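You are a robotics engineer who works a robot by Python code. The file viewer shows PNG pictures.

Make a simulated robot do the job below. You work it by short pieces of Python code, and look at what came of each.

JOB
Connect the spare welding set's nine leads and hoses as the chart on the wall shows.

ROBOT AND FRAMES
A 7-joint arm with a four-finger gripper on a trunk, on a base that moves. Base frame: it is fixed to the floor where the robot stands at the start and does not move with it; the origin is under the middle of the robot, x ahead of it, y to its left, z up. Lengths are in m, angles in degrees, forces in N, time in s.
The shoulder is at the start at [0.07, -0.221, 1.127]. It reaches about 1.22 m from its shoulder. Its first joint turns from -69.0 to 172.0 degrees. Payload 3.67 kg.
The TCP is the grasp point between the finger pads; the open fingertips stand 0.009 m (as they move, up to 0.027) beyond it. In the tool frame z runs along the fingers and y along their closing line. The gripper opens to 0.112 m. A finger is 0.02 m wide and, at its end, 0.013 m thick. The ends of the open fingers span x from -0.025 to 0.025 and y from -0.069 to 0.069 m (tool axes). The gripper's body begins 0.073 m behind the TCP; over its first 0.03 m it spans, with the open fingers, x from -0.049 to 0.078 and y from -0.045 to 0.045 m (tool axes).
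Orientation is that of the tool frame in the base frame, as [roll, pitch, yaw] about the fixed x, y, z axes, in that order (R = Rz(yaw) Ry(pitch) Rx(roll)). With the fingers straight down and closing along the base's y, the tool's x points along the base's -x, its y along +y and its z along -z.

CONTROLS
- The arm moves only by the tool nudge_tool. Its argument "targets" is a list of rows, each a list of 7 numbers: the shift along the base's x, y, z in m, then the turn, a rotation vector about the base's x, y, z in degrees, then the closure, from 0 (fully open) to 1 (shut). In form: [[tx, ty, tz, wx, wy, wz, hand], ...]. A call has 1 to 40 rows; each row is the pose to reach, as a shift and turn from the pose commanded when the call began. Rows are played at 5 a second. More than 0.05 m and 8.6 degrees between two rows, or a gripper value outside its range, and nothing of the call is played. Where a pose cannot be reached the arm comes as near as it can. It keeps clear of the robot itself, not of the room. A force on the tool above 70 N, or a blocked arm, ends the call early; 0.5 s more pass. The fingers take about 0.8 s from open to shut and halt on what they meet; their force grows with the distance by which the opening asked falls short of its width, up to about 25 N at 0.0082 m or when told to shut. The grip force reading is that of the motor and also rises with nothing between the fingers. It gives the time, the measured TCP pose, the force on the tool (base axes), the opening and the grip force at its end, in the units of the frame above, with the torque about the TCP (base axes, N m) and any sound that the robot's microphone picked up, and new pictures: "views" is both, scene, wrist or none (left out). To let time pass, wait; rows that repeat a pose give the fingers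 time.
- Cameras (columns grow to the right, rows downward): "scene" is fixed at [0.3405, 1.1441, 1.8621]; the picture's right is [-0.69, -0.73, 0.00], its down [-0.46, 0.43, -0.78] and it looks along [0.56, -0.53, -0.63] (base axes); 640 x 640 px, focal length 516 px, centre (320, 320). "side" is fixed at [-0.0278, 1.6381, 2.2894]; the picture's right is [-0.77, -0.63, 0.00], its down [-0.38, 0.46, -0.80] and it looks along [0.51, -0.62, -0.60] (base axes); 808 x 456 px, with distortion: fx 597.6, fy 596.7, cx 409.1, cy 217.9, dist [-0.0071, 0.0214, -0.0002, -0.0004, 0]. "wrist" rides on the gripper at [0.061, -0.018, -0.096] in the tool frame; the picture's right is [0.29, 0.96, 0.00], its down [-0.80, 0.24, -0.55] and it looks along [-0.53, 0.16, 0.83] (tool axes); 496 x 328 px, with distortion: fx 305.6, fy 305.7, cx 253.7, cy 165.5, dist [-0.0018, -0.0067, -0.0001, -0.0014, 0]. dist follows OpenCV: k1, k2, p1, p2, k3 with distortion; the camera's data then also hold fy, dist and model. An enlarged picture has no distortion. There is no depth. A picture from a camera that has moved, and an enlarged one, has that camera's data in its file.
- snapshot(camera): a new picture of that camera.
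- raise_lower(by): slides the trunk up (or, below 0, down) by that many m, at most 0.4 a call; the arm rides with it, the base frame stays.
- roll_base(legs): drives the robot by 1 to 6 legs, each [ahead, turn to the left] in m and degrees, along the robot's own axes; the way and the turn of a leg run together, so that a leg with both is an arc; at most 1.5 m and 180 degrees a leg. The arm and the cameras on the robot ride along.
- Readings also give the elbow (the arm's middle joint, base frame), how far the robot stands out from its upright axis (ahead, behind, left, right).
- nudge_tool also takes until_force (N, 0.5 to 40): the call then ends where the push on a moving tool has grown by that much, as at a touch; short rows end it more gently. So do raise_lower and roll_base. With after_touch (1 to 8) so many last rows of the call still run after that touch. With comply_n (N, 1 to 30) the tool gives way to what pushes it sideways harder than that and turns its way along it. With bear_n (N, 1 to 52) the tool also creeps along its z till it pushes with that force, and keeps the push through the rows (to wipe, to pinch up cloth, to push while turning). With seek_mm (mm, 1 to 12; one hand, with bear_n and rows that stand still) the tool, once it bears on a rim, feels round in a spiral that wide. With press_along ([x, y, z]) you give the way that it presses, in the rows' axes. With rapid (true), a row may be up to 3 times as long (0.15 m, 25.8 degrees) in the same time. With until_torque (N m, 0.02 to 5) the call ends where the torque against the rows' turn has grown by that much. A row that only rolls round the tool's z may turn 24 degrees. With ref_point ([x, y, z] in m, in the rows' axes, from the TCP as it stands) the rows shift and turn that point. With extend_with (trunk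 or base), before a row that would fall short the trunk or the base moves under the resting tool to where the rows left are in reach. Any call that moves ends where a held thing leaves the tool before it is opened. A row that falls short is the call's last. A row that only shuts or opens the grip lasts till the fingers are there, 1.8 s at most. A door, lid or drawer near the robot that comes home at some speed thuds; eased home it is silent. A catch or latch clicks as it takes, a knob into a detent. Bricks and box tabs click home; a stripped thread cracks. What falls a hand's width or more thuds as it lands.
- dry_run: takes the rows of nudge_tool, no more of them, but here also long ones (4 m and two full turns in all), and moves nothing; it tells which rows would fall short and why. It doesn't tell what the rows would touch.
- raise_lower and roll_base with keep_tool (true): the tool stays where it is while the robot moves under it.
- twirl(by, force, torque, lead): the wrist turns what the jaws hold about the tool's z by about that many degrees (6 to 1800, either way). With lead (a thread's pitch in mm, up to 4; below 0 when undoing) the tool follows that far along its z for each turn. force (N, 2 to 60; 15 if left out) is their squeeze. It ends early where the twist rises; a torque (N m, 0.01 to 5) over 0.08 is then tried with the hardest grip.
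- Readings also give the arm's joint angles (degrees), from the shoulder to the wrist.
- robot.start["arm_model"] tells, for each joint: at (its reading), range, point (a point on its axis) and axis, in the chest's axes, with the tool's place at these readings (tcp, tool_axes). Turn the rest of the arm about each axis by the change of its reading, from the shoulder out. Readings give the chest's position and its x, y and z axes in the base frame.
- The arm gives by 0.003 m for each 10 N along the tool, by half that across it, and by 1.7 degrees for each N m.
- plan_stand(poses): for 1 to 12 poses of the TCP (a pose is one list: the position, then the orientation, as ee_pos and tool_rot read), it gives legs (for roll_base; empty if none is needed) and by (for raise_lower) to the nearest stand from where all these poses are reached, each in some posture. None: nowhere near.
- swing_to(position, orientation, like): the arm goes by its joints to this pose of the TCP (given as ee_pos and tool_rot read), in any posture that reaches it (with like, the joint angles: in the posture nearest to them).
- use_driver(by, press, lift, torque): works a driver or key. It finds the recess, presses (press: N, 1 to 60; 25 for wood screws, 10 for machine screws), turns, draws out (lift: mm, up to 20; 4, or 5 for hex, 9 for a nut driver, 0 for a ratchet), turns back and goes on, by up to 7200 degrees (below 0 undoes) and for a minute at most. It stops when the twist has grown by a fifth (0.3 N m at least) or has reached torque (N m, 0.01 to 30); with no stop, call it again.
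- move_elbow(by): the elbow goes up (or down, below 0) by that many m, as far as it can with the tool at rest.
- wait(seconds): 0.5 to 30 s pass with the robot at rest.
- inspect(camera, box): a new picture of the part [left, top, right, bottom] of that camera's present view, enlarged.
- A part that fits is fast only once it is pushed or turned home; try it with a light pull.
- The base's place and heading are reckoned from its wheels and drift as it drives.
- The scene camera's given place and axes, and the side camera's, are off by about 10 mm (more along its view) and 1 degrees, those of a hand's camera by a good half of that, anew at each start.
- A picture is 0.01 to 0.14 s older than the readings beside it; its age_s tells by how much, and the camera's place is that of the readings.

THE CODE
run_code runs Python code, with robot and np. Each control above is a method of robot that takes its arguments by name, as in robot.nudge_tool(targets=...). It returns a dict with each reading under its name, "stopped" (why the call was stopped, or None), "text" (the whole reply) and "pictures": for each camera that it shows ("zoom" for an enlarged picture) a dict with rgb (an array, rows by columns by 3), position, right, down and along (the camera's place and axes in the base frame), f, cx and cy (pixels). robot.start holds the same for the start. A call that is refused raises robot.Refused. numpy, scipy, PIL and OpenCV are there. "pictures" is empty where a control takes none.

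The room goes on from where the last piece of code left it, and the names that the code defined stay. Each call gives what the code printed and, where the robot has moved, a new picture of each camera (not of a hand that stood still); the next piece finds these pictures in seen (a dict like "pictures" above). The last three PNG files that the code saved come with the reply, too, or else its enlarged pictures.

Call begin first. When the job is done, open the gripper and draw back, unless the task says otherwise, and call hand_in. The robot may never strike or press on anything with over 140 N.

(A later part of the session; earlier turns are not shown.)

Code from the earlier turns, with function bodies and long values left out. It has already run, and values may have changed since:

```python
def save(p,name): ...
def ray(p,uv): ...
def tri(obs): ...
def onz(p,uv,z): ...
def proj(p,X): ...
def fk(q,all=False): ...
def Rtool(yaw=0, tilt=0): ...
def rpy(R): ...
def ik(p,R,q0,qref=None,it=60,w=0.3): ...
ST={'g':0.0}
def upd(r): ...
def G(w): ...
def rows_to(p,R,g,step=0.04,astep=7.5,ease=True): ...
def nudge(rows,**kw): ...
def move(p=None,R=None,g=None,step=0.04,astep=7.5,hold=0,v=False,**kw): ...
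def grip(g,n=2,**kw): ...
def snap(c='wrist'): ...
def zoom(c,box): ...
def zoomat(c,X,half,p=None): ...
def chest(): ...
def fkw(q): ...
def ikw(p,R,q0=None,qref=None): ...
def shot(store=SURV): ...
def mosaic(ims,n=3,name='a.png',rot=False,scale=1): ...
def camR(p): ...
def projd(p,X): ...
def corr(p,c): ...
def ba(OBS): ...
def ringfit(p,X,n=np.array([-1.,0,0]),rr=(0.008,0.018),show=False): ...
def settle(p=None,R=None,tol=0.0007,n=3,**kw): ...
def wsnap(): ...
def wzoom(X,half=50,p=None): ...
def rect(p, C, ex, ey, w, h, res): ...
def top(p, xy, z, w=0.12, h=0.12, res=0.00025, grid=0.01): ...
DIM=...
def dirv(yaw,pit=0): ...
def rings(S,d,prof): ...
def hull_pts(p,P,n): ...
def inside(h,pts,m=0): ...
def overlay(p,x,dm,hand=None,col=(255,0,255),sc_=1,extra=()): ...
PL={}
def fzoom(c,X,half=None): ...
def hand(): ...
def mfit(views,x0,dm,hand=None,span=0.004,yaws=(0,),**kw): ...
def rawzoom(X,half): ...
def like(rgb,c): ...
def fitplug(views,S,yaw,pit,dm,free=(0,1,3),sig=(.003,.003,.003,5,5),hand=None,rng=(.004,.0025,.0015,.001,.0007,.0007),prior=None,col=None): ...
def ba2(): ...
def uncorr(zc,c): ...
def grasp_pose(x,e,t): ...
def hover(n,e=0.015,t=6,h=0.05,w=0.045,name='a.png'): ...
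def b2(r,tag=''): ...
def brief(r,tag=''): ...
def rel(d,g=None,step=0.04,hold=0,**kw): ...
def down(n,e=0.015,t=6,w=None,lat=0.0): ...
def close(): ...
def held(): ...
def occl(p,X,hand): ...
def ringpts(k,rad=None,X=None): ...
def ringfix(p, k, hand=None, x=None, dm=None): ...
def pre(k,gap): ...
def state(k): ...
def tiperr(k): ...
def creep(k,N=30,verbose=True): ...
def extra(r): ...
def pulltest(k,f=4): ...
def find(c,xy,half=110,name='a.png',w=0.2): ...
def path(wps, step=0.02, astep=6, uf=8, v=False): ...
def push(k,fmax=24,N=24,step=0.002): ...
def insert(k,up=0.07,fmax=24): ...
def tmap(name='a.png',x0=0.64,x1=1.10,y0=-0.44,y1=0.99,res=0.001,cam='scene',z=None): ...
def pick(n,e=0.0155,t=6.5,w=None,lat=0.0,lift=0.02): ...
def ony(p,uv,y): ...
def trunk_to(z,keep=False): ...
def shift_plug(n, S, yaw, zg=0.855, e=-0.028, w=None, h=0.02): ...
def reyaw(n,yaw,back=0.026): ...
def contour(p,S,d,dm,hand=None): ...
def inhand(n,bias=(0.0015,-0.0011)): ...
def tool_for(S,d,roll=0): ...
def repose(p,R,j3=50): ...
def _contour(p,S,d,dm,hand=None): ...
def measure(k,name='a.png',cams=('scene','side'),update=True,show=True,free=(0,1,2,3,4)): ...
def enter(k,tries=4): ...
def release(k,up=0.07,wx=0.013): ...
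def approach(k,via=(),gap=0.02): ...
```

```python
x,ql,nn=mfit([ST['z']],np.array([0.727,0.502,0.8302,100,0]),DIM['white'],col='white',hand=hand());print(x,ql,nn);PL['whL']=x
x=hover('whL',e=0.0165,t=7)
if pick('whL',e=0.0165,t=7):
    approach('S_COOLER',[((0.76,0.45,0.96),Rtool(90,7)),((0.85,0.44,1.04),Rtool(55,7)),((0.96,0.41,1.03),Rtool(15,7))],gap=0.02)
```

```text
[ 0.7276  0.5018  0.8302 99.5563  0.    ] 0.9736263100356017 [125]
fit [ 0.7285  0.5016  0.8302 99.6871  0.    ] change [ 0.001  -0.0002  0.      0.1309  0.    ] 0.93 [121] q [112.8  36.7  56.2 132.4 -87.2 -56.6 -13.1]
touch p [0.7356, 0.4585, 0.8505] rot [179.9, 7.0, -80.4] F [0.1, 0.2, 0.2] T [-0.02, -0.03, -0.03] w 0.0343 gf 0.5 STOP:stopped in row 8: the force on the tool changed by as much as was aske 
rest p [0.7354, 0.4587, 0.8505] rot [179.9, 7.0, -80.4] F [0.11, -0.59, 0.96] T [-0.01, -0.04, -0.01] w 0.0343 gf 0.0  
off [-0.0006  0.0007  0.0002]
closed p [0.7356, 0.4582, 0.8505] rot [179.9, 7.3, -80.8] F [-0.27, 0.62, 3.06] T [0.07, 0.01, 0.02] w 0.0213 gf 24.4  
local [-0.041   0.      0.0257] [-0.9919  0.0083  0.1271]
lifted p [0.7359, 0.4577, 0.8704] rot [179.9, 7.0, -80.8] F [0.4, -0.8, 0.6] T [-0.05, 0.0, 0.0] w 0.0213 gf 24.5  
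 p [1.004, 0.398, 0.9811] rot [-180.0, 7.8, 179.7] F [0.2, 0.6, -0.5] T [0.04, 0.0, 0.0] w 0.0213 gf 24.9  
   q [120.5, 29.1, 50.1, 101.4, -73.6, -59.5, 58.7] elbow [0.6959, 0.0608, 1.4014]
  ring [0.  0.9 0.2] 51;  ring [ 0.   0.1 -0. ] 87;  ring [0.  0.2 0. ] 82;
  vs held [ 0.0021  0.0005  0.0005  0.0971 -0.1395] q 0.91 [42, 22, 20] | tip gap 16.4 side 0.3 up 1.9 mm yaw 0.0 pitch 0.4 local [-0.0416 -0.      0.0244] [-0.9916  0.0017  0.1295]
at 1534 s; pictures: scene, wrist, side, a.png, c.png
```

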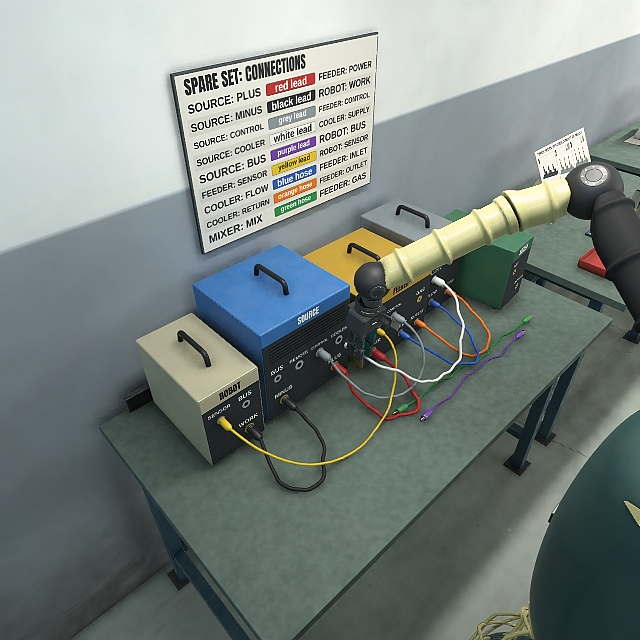

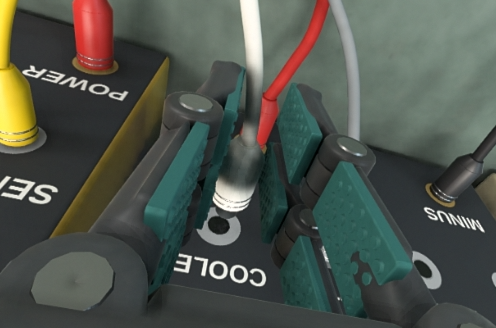

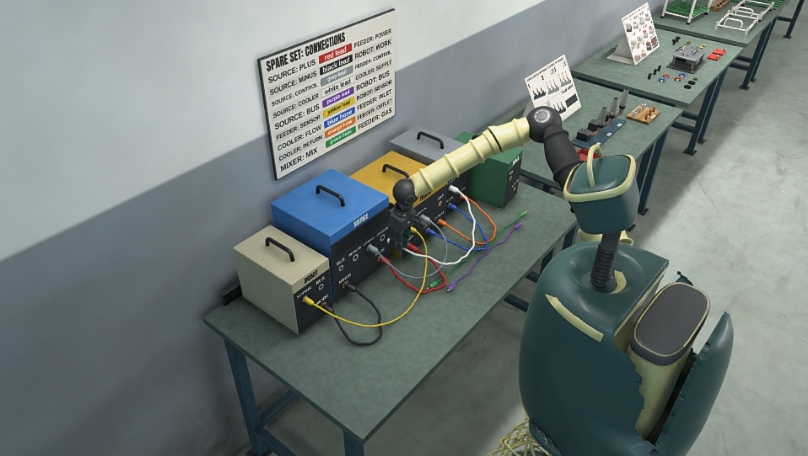

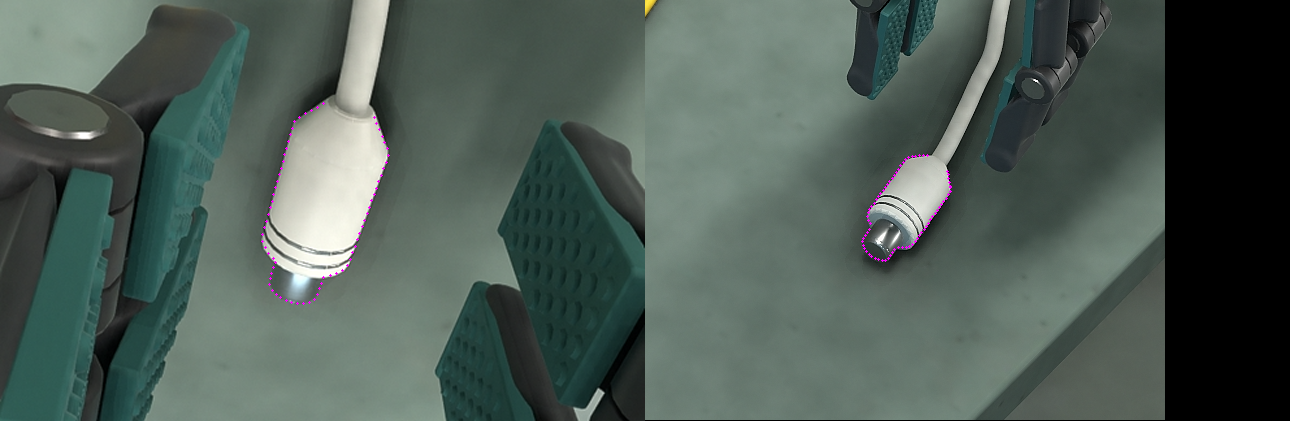

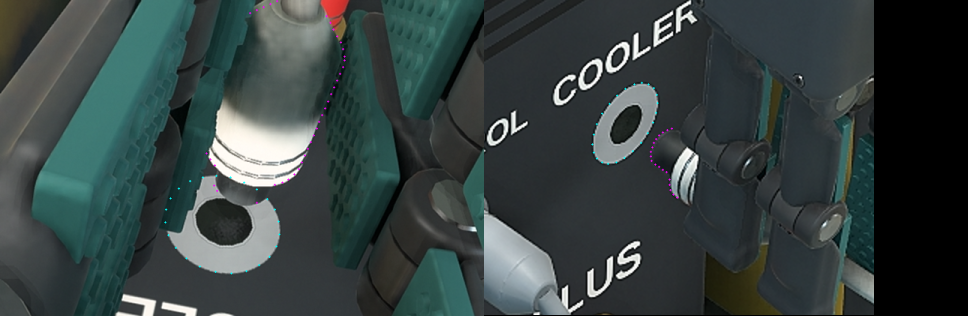

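```python
if insert('S_COOLER'):
    r=move([0.90,0.38,1.10],Rtool(0,0));r=move([0.79,0.32,1.05],Rtool(80,0),G(0.08));r=move([0.80,0.29,0.97],Rtool(90,0),hold=2);brief(r)
    z=find('purple',(0.82,0.32),w=0.16)
```

```text
ring [-0.  -0.8  0.3] 43;  ring [ 0.   0.1 -0.1] 67;  ring [ 0.   0.1 -0.1] 66;
  vs held [ 0.0002  0.0004 -0.0008  0.      0.    ] q 0.97 [43, 12, 11] | tip gap 6.9 side -0.4 up -0.3 mm yaw 0.2 pitch 0.2 local [-0.0418  0.0003  0.0252] [-0.9916  0.0017  0.1295]
4.4(1.3,-0.5)F-0 2.1(0.3,1.4)F-0 1.8(-0.6,-1.3)F-1 1.9(0.4,-0.6)F-0 0.1(0.6,-0.1)F0 -2.7(-0.6,0.7)F-0 -1.2(0.1,0.7)F-1 -3.1(-0.3,0.7)F-2
push 7.3(0.3,0.5)F(-3,2,-1) 6.4(1.2,1.7)F(-6,1,-0) 3.8(1.0,0.4)F(-9,1,-1) 3.3(1.1,1.4)F(-13,0,-0) 1.2(-0.1,-0.4)F(-10,1,-2) 0.0(1.5,0.4)F(-12,1,-0){'heard': 'snap'} -0.2(1.5,0.4)F(-16,1,-0)
  ring None 0;  ring None 0;  ring None 0;
  vs held [-0.001  -0.002   0.0015 -0.1402  0.432 ] q 0.89 [27, 1, 1] | tip gap -11.2 side -0.5 up 2.0 mm yaw 0.2 pitch 0.4 
pull -0.2 F-11 | -0.1 F-1 | -0.6 F2 | -0.6 F3 | -0.5 F5
released p [1.0079, 0.3975, 1.0562] rot [179.8, 7.8, 179.6] F [0.7, 0.7, -0.1] T [-0.03, 0.0, 0.04] w 0.0349 gf 0.0  
done ['F_OUTLET', 'C_RETURN', 'C_FLOW', 'F_INLET', 'F_POWER', 'S_PLUS', 'F_CONTROL', 'S_CONTROL', 'S_MINUS', 'R_WORK', 'R_SENSOR', 'F_SENSOR', 'C_SUPPLY', 'S_COOLER']
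 p [0.7982, 0.2894, 0.9682] rot [179.9, 0.5, -90.0] F [-0.04, 0.1, -0.12] T [-0.02, 0.0, 0.01] w 0.0805 gf 0.0  
   q [120.9, 54.2, 54.6, 127.3, -81.0, -71.7, -26.2] elbow [0.5621, -0.1058, 1.3333]
at 1567 s; pictures: scene, wrist, side, b.png, a.png
```

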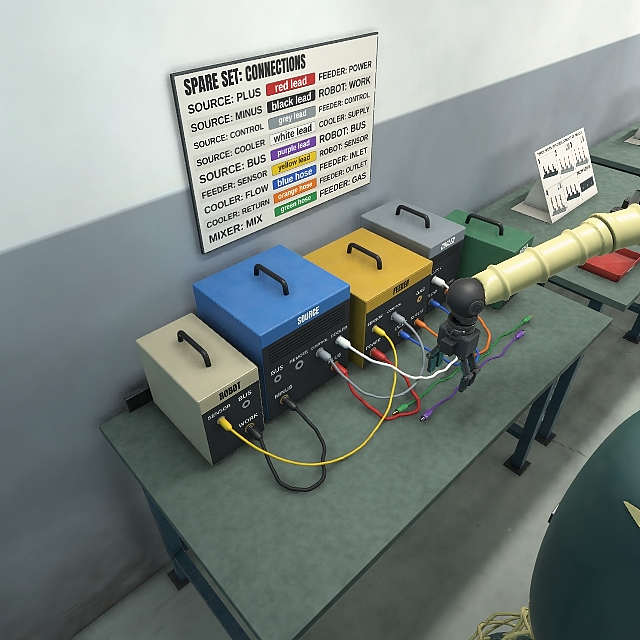

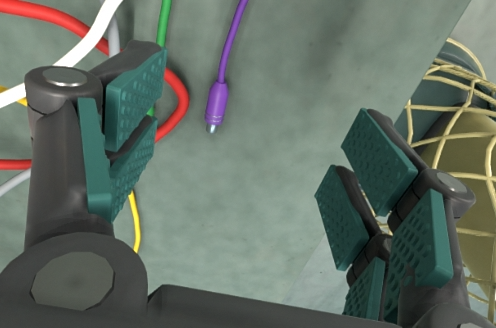

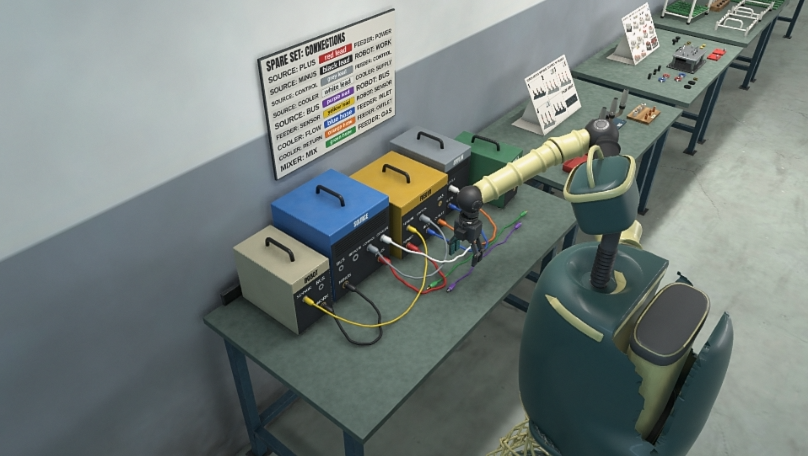

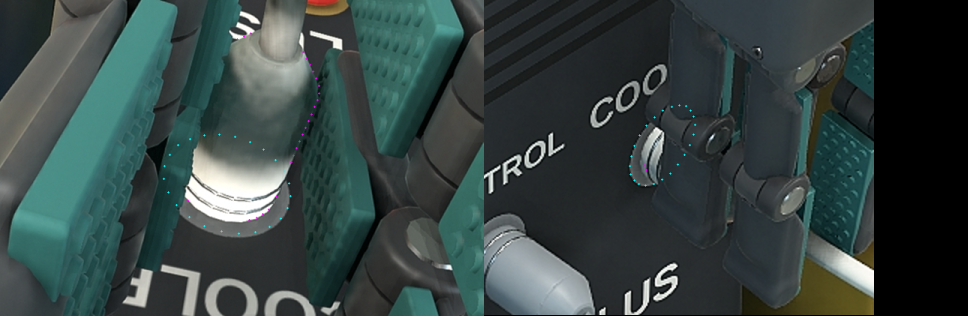

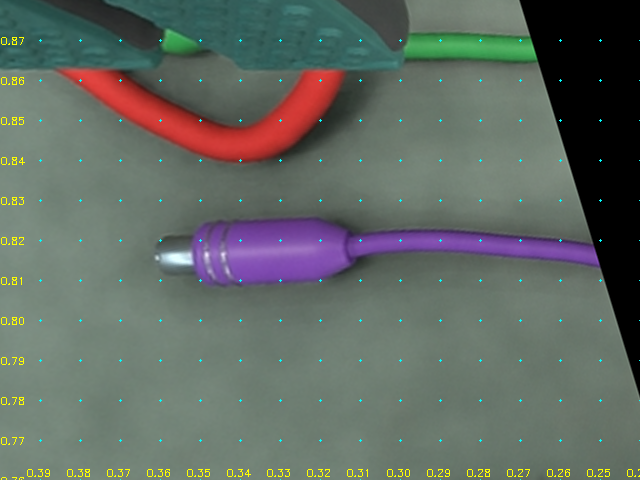

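```python
x,ql,nn=mfit([ST['z']],np.array([0.8168,0.3495,0.8277,91,0]),DIM['purple'],col='purple',hand=hand());print(x,ql,nn);PL['purL']=x
r=grip(G(0.04),2)
x=hover('purL',e=0.016,t=6,w=0.04)
if pick('purL',e=0.016,t=6,w=0.025,lat=0.002):
    ST['roll']=20;R=Rtool(92,6)
    approach('R_BUS',[((0.77,0.42,0.90),R),((0.745,0.70,0.92),R),((0.80,0.80,1.0),Rtool(70,6)),((0.90,0.76,1.04),Rtool(35,6)),((0.96,0.72,1.02),Rtool(8,6))],gap=0.022)
```

```text
[ 0.8165  0.3483  0.8277 92.6253  0.    ] 0.9692611922574 [131]
fit [ 0.816   0.3491  0.8277 92.4758  0.    ] change [-0.0006  0.0008  0.     -0.1496  0.    ] 0.96 [123] q [113.4  52.9  53.9 124.  -84.3 -62.7 -30.3]
touch p [0.8164, 0.3038, 0.8498] rot [179.9, 5.9, -87.8] F [0.1, 0.0, 1.8] T [-0.02, -0.02, 0.02] w 0.0252 gf 0.1 STOP:stopped in row 8: the force on the tool changed by as much as was aske 
rest p [0.8164, 0.3038, 0.8498] rot [179.9, 5.9, -87.8] F [-0.4, -0.44, 0.87] T [-0.02, 0.0, -0.04] w 0.0252 gf 0.0  
off [ 0.0006 -0.0019 -0.0002]
closed p [0.8171, 0.3054, 0.85] rot [179.9, 5.9, -87.8] F [0.06, 0.06, 0.43] T [0.01, 0.01, -0.03] w 0.016 gf 24.5  
local [-0.0412 -0.0006  0.0267] [-0.9947  0.0046  0.1028]
lifted p [0.8164, 0.3058, 0.8691] rot [179.9, 5.8, -87.9] F [0.0, 0.0, -0.7] T [-0.02, -0.01, -0.01] w 0.016 gf 25.1  
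 p [0.9892, 0.7056, 0.9795] rot [160.0, 5.2, 177.7] F [-0.9, 0.5, -1.0] T [-0.03, -0.01, -0.02] w 0.016 gf 24.8  
   q [108.9, 11.6, 65.7, 91.4, -69.2, -49.6, 70.5] elbow [0.7811, 0.2153, 1.3398]
  ring [ 0.   0.1 -0.3] 52;  ring [-0. -0. -0.] 90;  ring [-0.  -0.  -0.1] 88;
  vs held [ 0.0032  0.0003  0.0012 -0.1173 -0.2856] q 0.94 [44, 24, 21] | tip gap 19.6 side -1.3 up -0.4 mm yaw -0.2 pitch -0.6 local [-0.0429  0.0001  0.0249] [-0.9943 -0.0036  0.1068]
at 1616 s; pictures: scene, wrist, side, a.png, c.png
```

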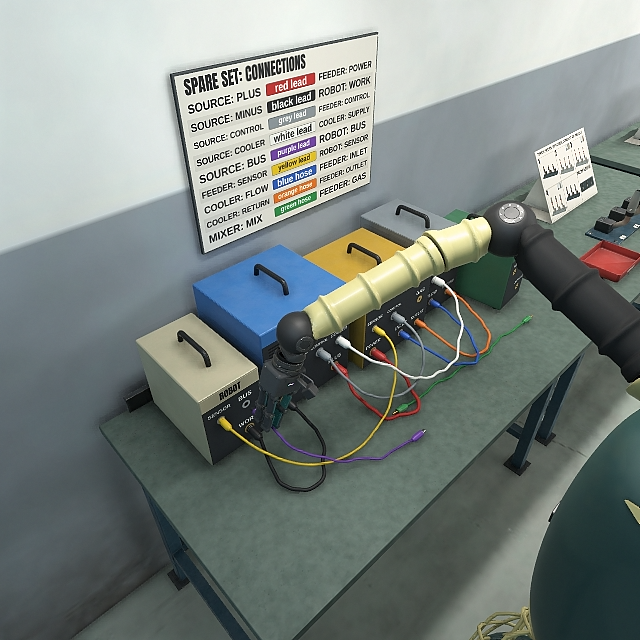

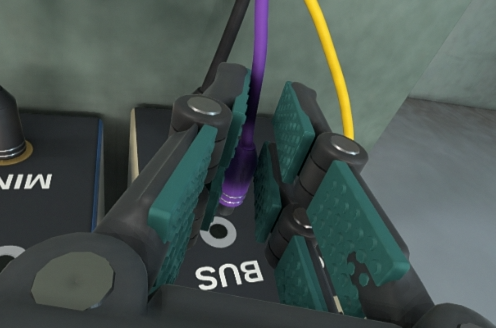

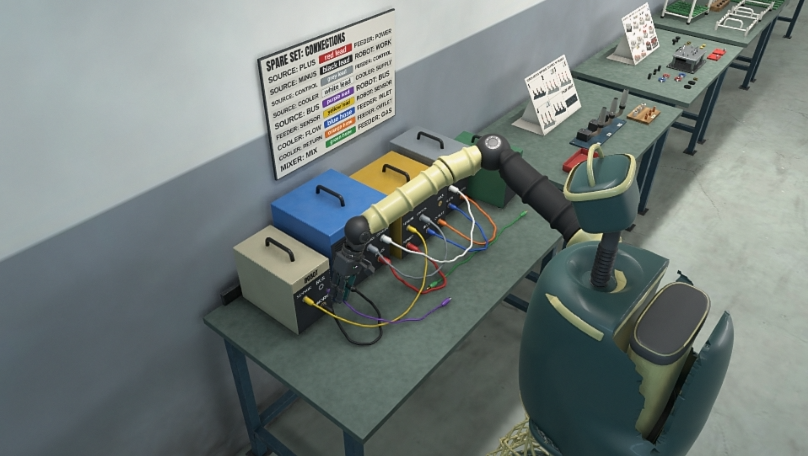

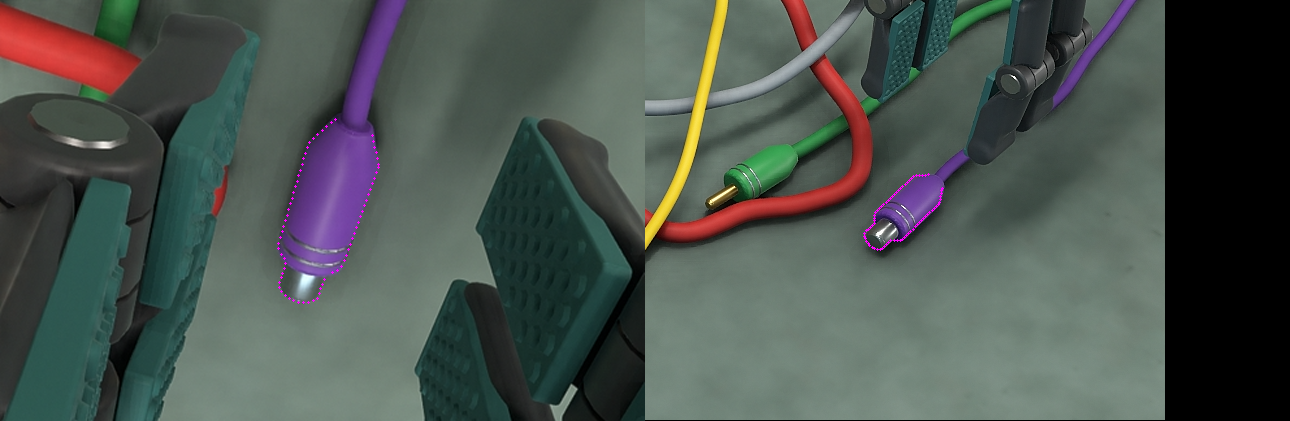

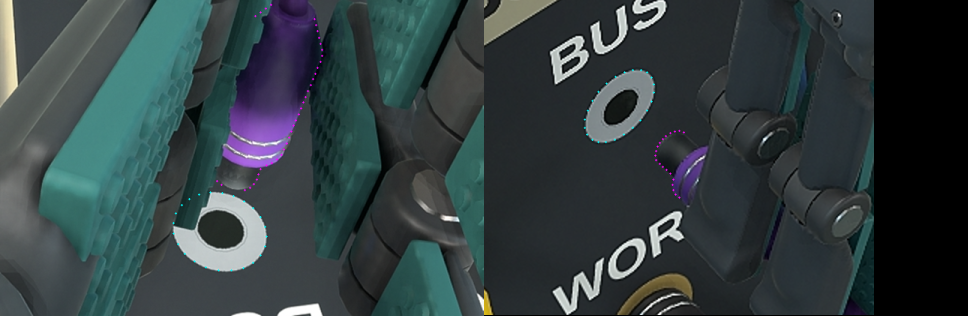

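```python
if insert('R_BUS'):
    r=move([0.88,0.64,1.12],Rtool(0,0));r=move([0.80,0.52,1.06],Rtool(-50,0),G(0.08));r=move([0.80,0.47,0.97],Rtool(-75,0),hold=2);brief(r)
    z=find('purple',(0.79,0.43))
```

```text
ring [0.  0.1 0.7] 37;  ring [-0. -0. -0.] 73;  ring [-0.  -0.  -0.1] 74;
  vs held [-0.0007 -0.0006 -0.0012  0.      0.    ] q 0.93 [39, 13, 20] | tip gap 9.8 side -0.3 up -1.2 mm yaw -0.1 pitch 0.1 local [-0.0421 -0.0009  0.0257] [-0.9943 -0.0036  0.1068]
7.0(-1.1,-0.8)F-0 4.7(-0.3,0.7)F1 1.2(-0.9,-0.7)F-0 2.4(1.0,0.0)F-1 0.5(1.0,0.1)F0 0.1(0.6,0.8)F-1 -1.6(-1.4,-0.4)F-1 -2.9(-1.8,-0.5)F-3 -2.9(-1.8,-0.4)F-3 -4.0(-0.7,-0.5)F-2
push 6.0(-1.0,0.6)F(-6,-1,2) 3.9(-0.7,-0.0)F(-9,-1,1) 2.6(-1.5,1.0)F(-8,1,1) 0.8(-1.4,-0.1)F(-8,0,1){'heard': 'snap'} 0.8(-1.4,-0.1)F(-8,1,1) 0.7(-1.4,-0.1)F(-8,-1,-1)
  ring [-0.  -0.2  0.4] 26;  ring [-0.  -0.1  0. ] 23;  ring [ 0.  0. -0.] 24;
  vs held [0.0007 0.0012 0.0003 0.0803 0.2429] q 1.0 [29, 8, 8] | tip gap -11.0 side -0.2 up 0.1 mm yaw 0.2 pitch -0.2 
pull 0.7 F-8 | 0.7 F-1 | 0.7 F3 | 0.7 F3 | 0.7 F6
released p [0.9949, 0.6808, 1.051] rot [159.9, 5.9, 178.0] F [0.4, 0.4, 0.0] T [0.01, 0.0, -0.05] w 0.0292 gf 0.1  
done ['F_OUTLET', 'C_RETURN', 'C_FLOW', 'F_INLET', 'F_POWER', 'S_PLUS', 'F_CONTROL', 'S_CONTROL', 'S_MINUS', 'R_WORK', 'R_SENSOR', 'F_SENSOR', 'C_SUPPLY', 'S_COOLER', 'R_BUS']
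 p [0.7995, 0.4708, 0.9696] rot [-179.7, -0.3, 105.2] F [0.61, -0.38, 0.13] T [0.01, -0.01, 0.0] w 0.08 gf 0.1  
   q [131.9, 21.9, 43.2, 123.7, -65.4, -49.1, 148.3] elbow [0.6654, 0.119, 1.4928]
at 1648 s; pictures: scene, wrist, side, b.png, a.png
```

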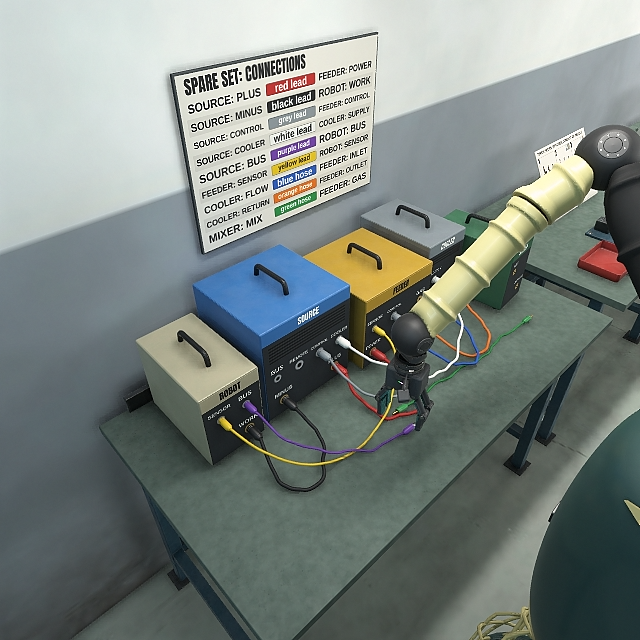

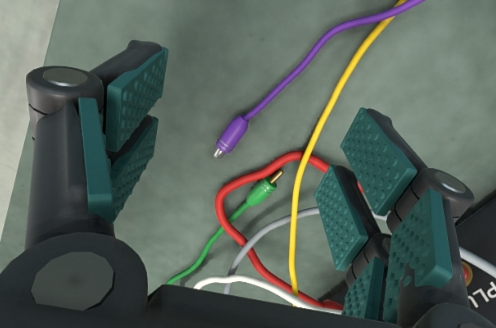

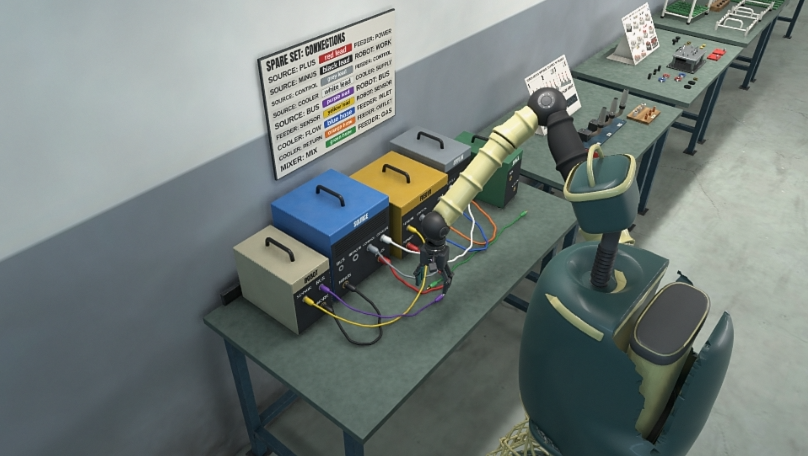

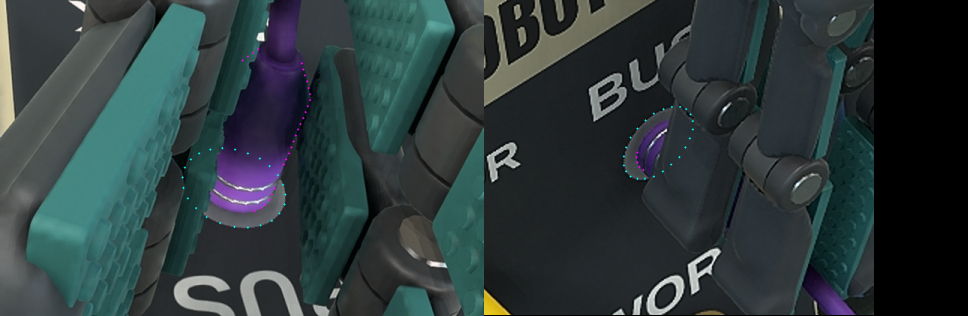

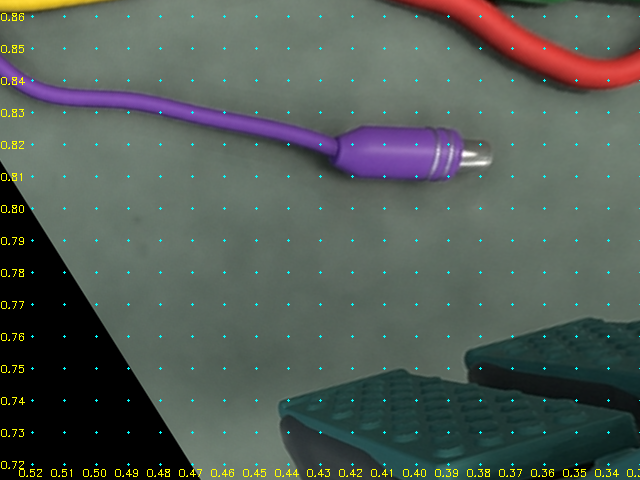

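```python
x,ql,nn=mfit([ST['z']],np.array([0.817,0.388,0.8277,-90,0]),DIM['purple'],col='purple',hand=hand());print(x,ql,nn);PL['purR']=x
r=grip(G(0.04),2)
x=hover('purR',e=0.0165,t=6,w=0.04);print(rpy(ST['R']))
if pick('purR',e=0.0165,t=6,w=0.031,lat=0.001):
    ST['roll']=15
    approach('S_BUS',[((0.82,0.46,0.96),Rtool(-80,6)),((0.88,0.52,1.03),Rtool(-45,6)),((0.97,0.585,1.02),Rtool(-10,6))],gap=0.022)
```

```text
[  0.8167   0.3897   0.8277 -92.0308   0.    ] 0.9884883703262136 [125]
fit [  0.817    0.3903   0.8277 -92.0709   0.    ] change [ 0.0002  0.0006  0.     -0.0401  0.    ] 0.93 [128] q [129.5  15.9  34.7 121.3 -69.4 -45.  166.1]
[180.    6.   88.1]
touch p [0.8197, 0.4334, 0.8491] rot [-180.0, 5.9, 88.1] F [0.0, -0.9, 1.0] T [0.04, -0.01, 0.02] w 0.0311 gf 0.1 STOP:stopped in row 8: the force on the tool changed by as much as was aske 
rest p [0.8197, 0.4334, 0.8491] rot [-180.0, 5.9, 88.1] F [0.0, 0.28, 0.58] T [0.0, -0.01, -0.01] w 0.0311 gf 0.0  
off [ 0.0002 -0.0007 -0.0009]
closed p [0.8199, 0.4332, 0.849] rot [-179.8, 6.0, 88.1] F [0.17, 0.05, 0.47] T [0.0, 0.03, -0.01] w 0.0159 gf 24.4  
local [-0.0405 -0.0014  0.0257] [-0.9945 -0.0026  0.1045]
lifted p [0.8191, 0.4355, 0.8694] rot [-180.0, 5.9, 88.1] F [0.5, 0.3, -0.7] T [0.01, -0.02, 0.05] w 0.0159 gf 24.5  
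 p [1.0041, 0.6035, 0.981] rot [164.8, 5.7, 178.2] F [-0.3, 0.3, 1.4] T [0.02, 0.02, 0.01] w 0.0159 gf 24.8  
   q [111.9, 18.6, 61.7, 94.8, -68.5, -52.5, 65.0] elbow [0.7582, 0.1512, 1.3576]
  ring [0.  0.7 0.4] 46;  ring [-0.  -0.  -0.1] 90;  ring [ 0.   0.  -0.1] 80;
  vs held [ 0.002  -0.0001 -0.0012 -0.748  -0.3825] q 0.96 [43, 19, 18] | tip gap 20.0 side 0.2 up -0.9 mm yaw -0.7 pitch -0.5 local [-0.0409 -0.001   0.0259] [-0.9941 -0.0143  0.1075]
at 1680 s; pictures: scene, wrist, side, a.png, c.png
```

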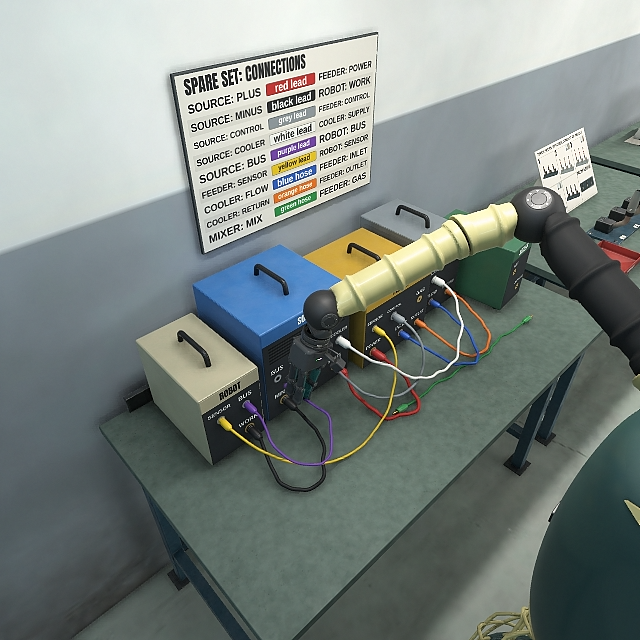

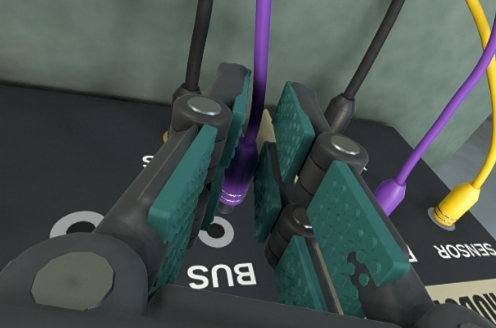

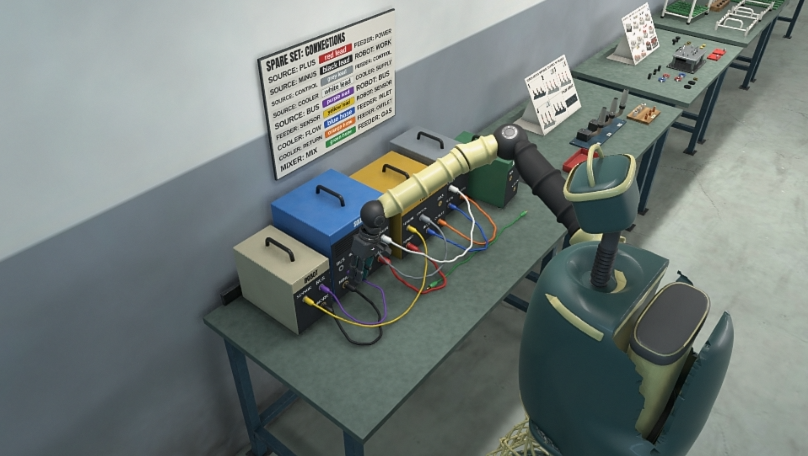

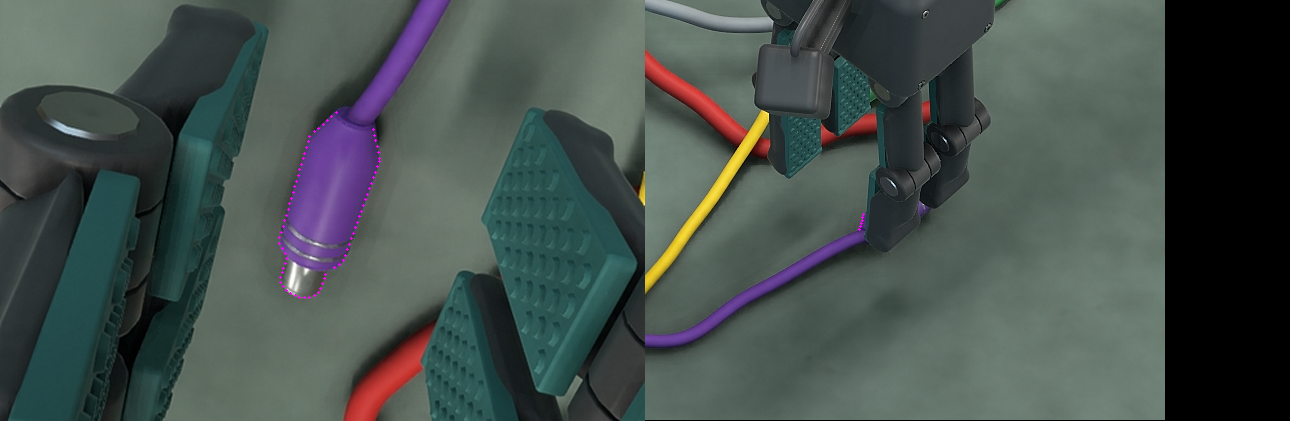

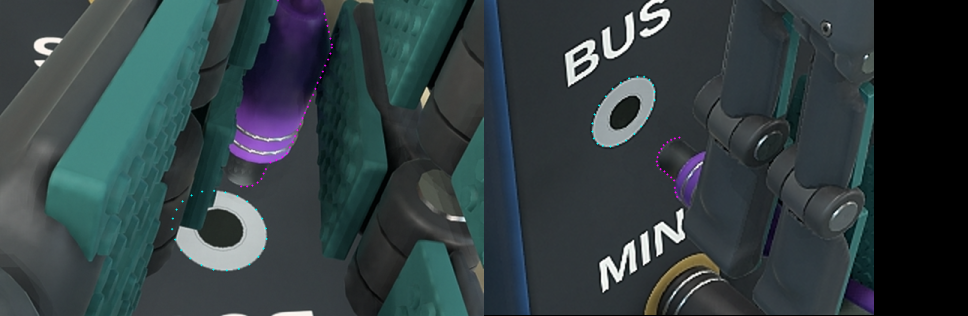

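```python
if insert('S_BUS'):
    r=move([0.88,0.5,1.12],Rtool(0,0));r=move([0.80,0.0,1.10],Rtool(-50,0),G(0.045));r=move([0.83,-0.17,0.98],Rtool(-92,6));brief(r)
    x=hover('grnR',e=0.015,t=6)
    pick('grnR',e=0.015,t=6)
```

```text
ring [0.  0.7 2. ] 40;  ring [-0.  -0.  -0.1] 60;  ring [-0.  -0.  -0.1] 63;
  vs held [-0.0003  0.0003  0.0011  0.      0.    ] q 0.93 [45, 14, 13] | tip gap 6.0 side 0.2 up 1.8 mm yaw -0.7 pitch -0.2 local [-0.0407 -0.0004  0.0249] [-0.9941 -0.0143  0.1075]
2.2(-0.4,-0.1)F-1 0.7(-0.2,0.9)F-0 1.6(2.6,-0.1)F1 1.5(-0.4,2.1)F-0 1.5(0.7,-1.3)F0 1.9(0.3,1.1)F-0 2.3(0.6,0.7)F0 1.1(-0.2,-0.2)F1 0.1(-0.4,-0.6)F-0 -1.1(-0.6,-0.5)F-1 -2.4(0.4,-0.7)F-1 -2.9(-0.6,-1.1)F-3 -4.9(-0.3,0.4)F-5
push 5.7(-0.0,0.4)F(-6,0,-0) 3.5(-1.6,0.6)F(-9,2,-0) 2.3(-0.7,-0.0)F(-8,1,0){'heard': 'snap'} 2.1(-0.6,-0.1)F(-8,-0,-2) -0.2(0.3,-0.8)F(-9,-2,-0)
  ring [0.  1.3 0.1] 27;  ring [-0.  -0.  -0.1] 16;  ring [-0.  -0.  -0.3] 17;
  vs held [-0.0002 -0.0004  0.0006  0.2833  0.4833] q 0.98 [29, 5, 4] | tip gap -11.0 side -0.1 up -0.2 mm yaw -0.2 pitch -0.2 
pull -0.2 F-5 | -0.2 F-2 | -0.2 F3 | -0.2 F5
released p [1.0096, 0.5826, 1.051] rot [164.6, 5.8, 178.6] F [0.0, -0.1, -0.2] T [0.03, -0.01, 0.02] w 0.0293 gf 0.0  
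done ['F_OUTLET', 'C_RETURN', 'C_FLOW', 'F_INLET', 'F_POWER', 'S_PLUS', 'F_CONTROL', 'S_CONTROL', 'S_MINUS', 'R_WORK', 'R_SENSOR', 'F_SENSOR', 'C_SUPPLY', 'S_COOLER', 'R_BUS', 'S_BUS']
 p [0.8302, -0.1632, 0.9816] rot [-180.0, 5.9, 87.9] F [0.2, -0.2, -0.2] T [-0.01, -0.01, 0.0] w 0.0451 gf 0.0  
   q [143.5, 80.0, 32.0, 100.2, -89.1, -85.4, 105.8] elbow [0.3563, -0.2031, 1.2552]
fit [  0.8393  -0.2274   0.8277 -92.8873   0.    ] change [ 0.0006 -0.001   0.      0.2286  0.    ] 0.96 [151] q [133.5  77.9  31.5  95.7 -89.4 -75.2 105. ]
touch p [0.8414, -0.1855, 0.8501] rot [-179.7, 5.8, 87.3] F [-0.3, 0.6, 0.5] T [-0.01, -0.01, -0.02] w 0.0295 gf 0.2 STOP:stopped in row 7: the force on the tool changed by as much as was aske 
rest p [0.8414, -0.1859, 0.8499] rot [-179.7, 5.8, 87.3] F [0.2, -0.07, 0.42] T [0.01, 0.01, -0.03] w 0.0295 gf 0.0  
off [-0.0001 -0.0008 -0.0001]
closed p [0.8416, -0.1854, 0.85] rot [-179.7, 5.7, 87.2] F [-0.43, 0.17, -0.12] T [-0.02, 0.0, 0.04] w 0.0161 gf 24.4  
local [-0.0396 -0.0001  0.0264] [-0.9951 -0.001   0.0993]
lifted p [0.8421, -0.1864, 0.8704] rot [-179.7, 5.7, 87.2] F [0.1, 0.0, -0.4] T [0.02, 0.0, 0.02] w 0.0161 gf 25.3
at 1731 s; pictures: scene, wrist, side, b.png, a.png
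```

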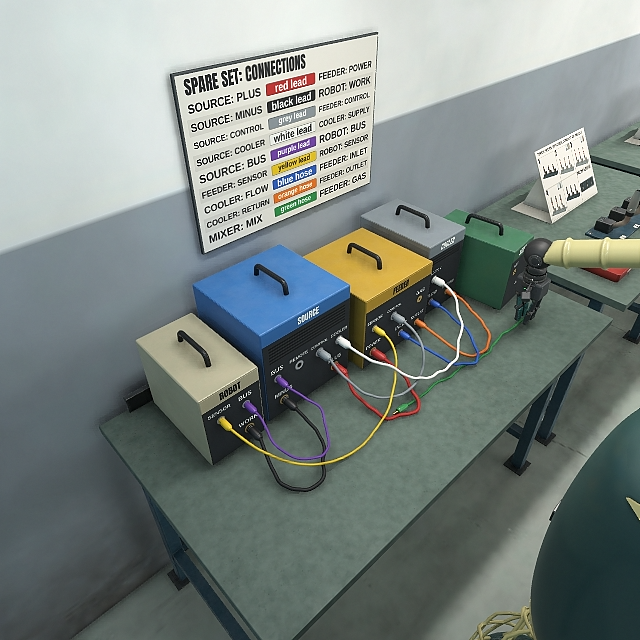

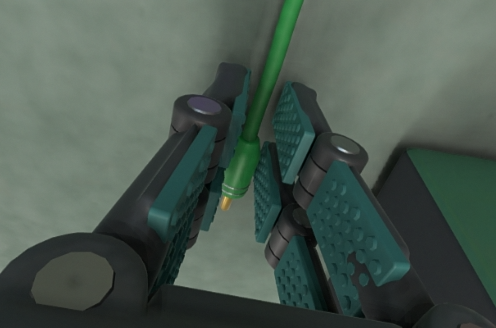

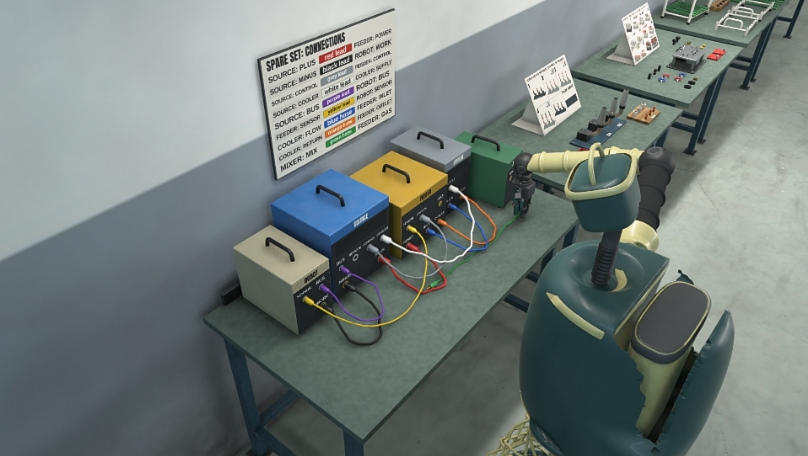

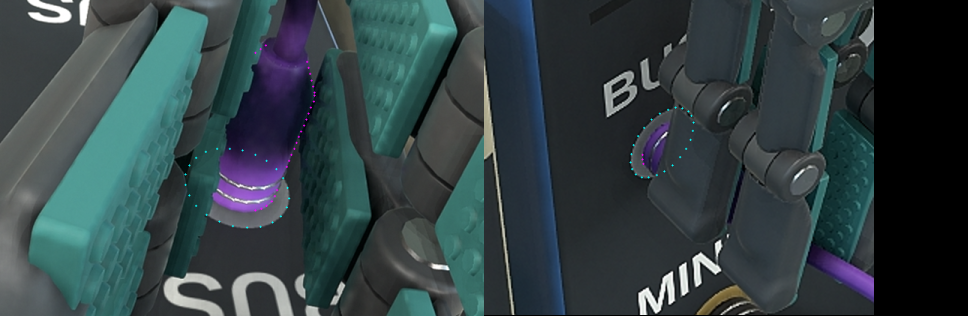

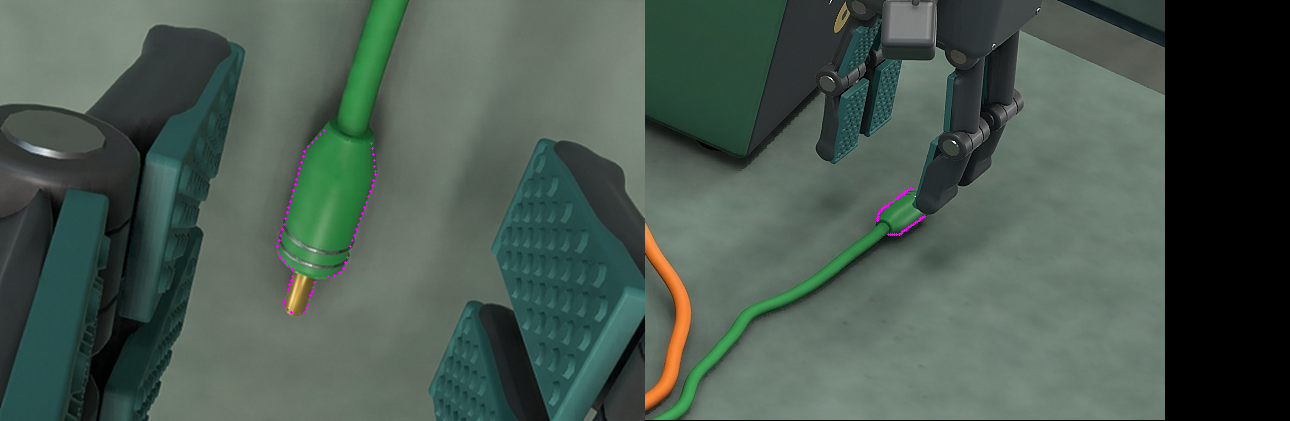

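```python
r=path([((0.79,-0.27,0.88),Rtool(-98,6)),((0.71,-0.36,0.89),Rtool(-103,6))],uf=4);brief(r)
s=fzoom('scene',[0.85,0.12,0.83],half=75);save(s,'a.png')
```

```text
p [0.7086, -0.3608, 0.8936] rot [-180.0, 6.3, 76.6] F [0.8, 0.1, -0.3] T [-0.02, -0.01, 0.02] w 0.0161 gf 24.5  
   q [142.0, 100.4, 41.2, 91.2, -105.8, -93.3, 95.0] elbow [0.2469, -0.2065, 1.1152]
at 1742 s; pictures: scene, wrist, side, a.png
```

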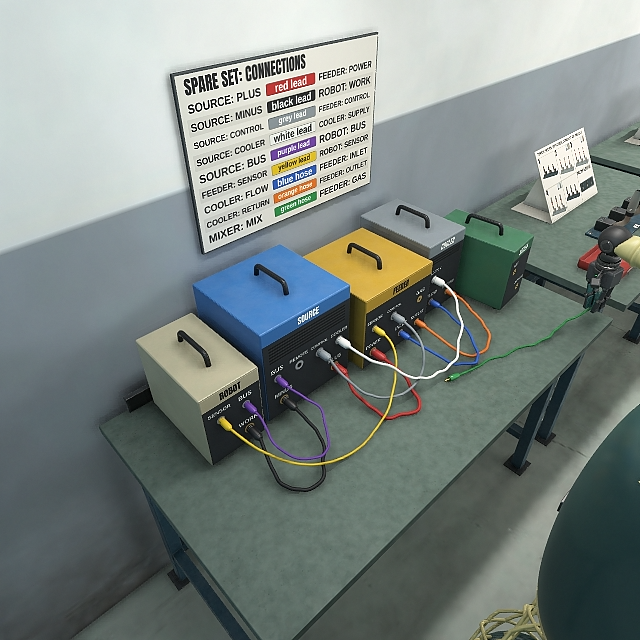

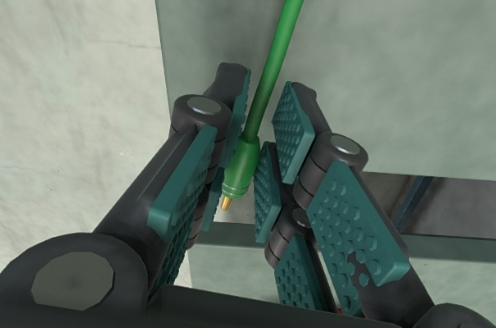

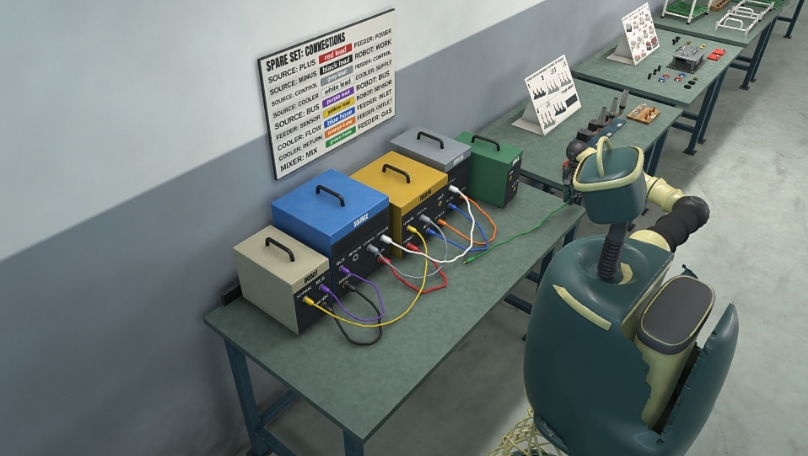

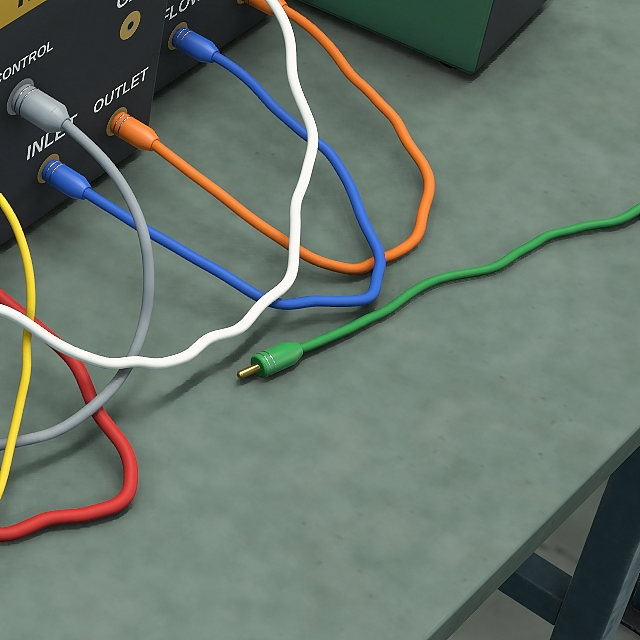

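```python
R=Rtool(-95,6)
r=path([((0.73,-0.27,0.98),R),((0.74,-0.2,1.0),R)],uf=5)
r=trunk_to(1.38);brief(r)
r=path([((0.745,-0.10,1.30),R),((0.76,0.02,1.40),R),((0.785,0.12,1.45),Rtool(-85,6)),((0.80,0.185,1.45),Rtool(-80,6))],uf=5,v=True)
r=upd(robot.wait(seconds=3))
```

```text
trunk p [0.7391, -0.2016, 1.1941] rot [179.9, 5.9, 85.1] F [-0.1, 0.1, 0.5] T [0.02, -0.02, 0.01] w 0.0161 gf 25.4  
 p [0.7391, -0.2016, 1.1941] rot [179.9, 5.9, 85.1] F [-0.1, 0.1, 0.5] T [0.02, -0.02, 0.01] w 0.0161 gf 25.4  
   q [145.2, 96.6, 44.1, 106.9, -98.9, -101.7, 103.8] elbow [0.2705, -0.2109, 1.3382]
 p [0.7446, -0.0986, 1.3007] rot [179.9, 5.8, 84.5] F [0.9, -0.5, -1.0] T [-0.03, 0.0, 0.03] w 0.0161 gf 25.0  
   q [148.5, 89.7, 48.0, 113.2, -88.6, -107.6, 115.8] elbow [0.2992, -0.2112, 1.394]
 p [0.7599, 0.0218, 1.4026] rot [179.9, 5.9, 85.0] F [0.6, 0.5, -1.3] T [-0.02, -0.01, -0.04] w 0.0161 gf 24.9  
   q [151.1, 76.1, 50.7, 116.1, -74.1, -106.6, 128.9] elbow [0.3648, -0.195, 1.5029]
 p [0.7848, 0.117, 1.4501] rot [-180.0, 6.6, 95.2] F [0.5, 0.3, -1.0] T [-0.02, 0.0, 0.0] w 0.0161 gf 24.8  
   q [148.4, 64.9, 55.6, 115.6, -66.7, -102.6, 127.1] elbow [0.4189, -0.1574, 1.5771]
 p [0.802, 0.1862, 1.4466] rot [-179.9, 6.0, 99.6] F [0.8, -0.7, -1.2] T [-0.05, -0.03, 0.01] w 0.0161 gf 24.8  
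   q [145.6, 58.2, 57.3, 116.1, -63.5, -97.5, 128.2] elbow [0.4578, -0.1243, 1.617]
at 1790 s; pictures: scene, wrist, side
```

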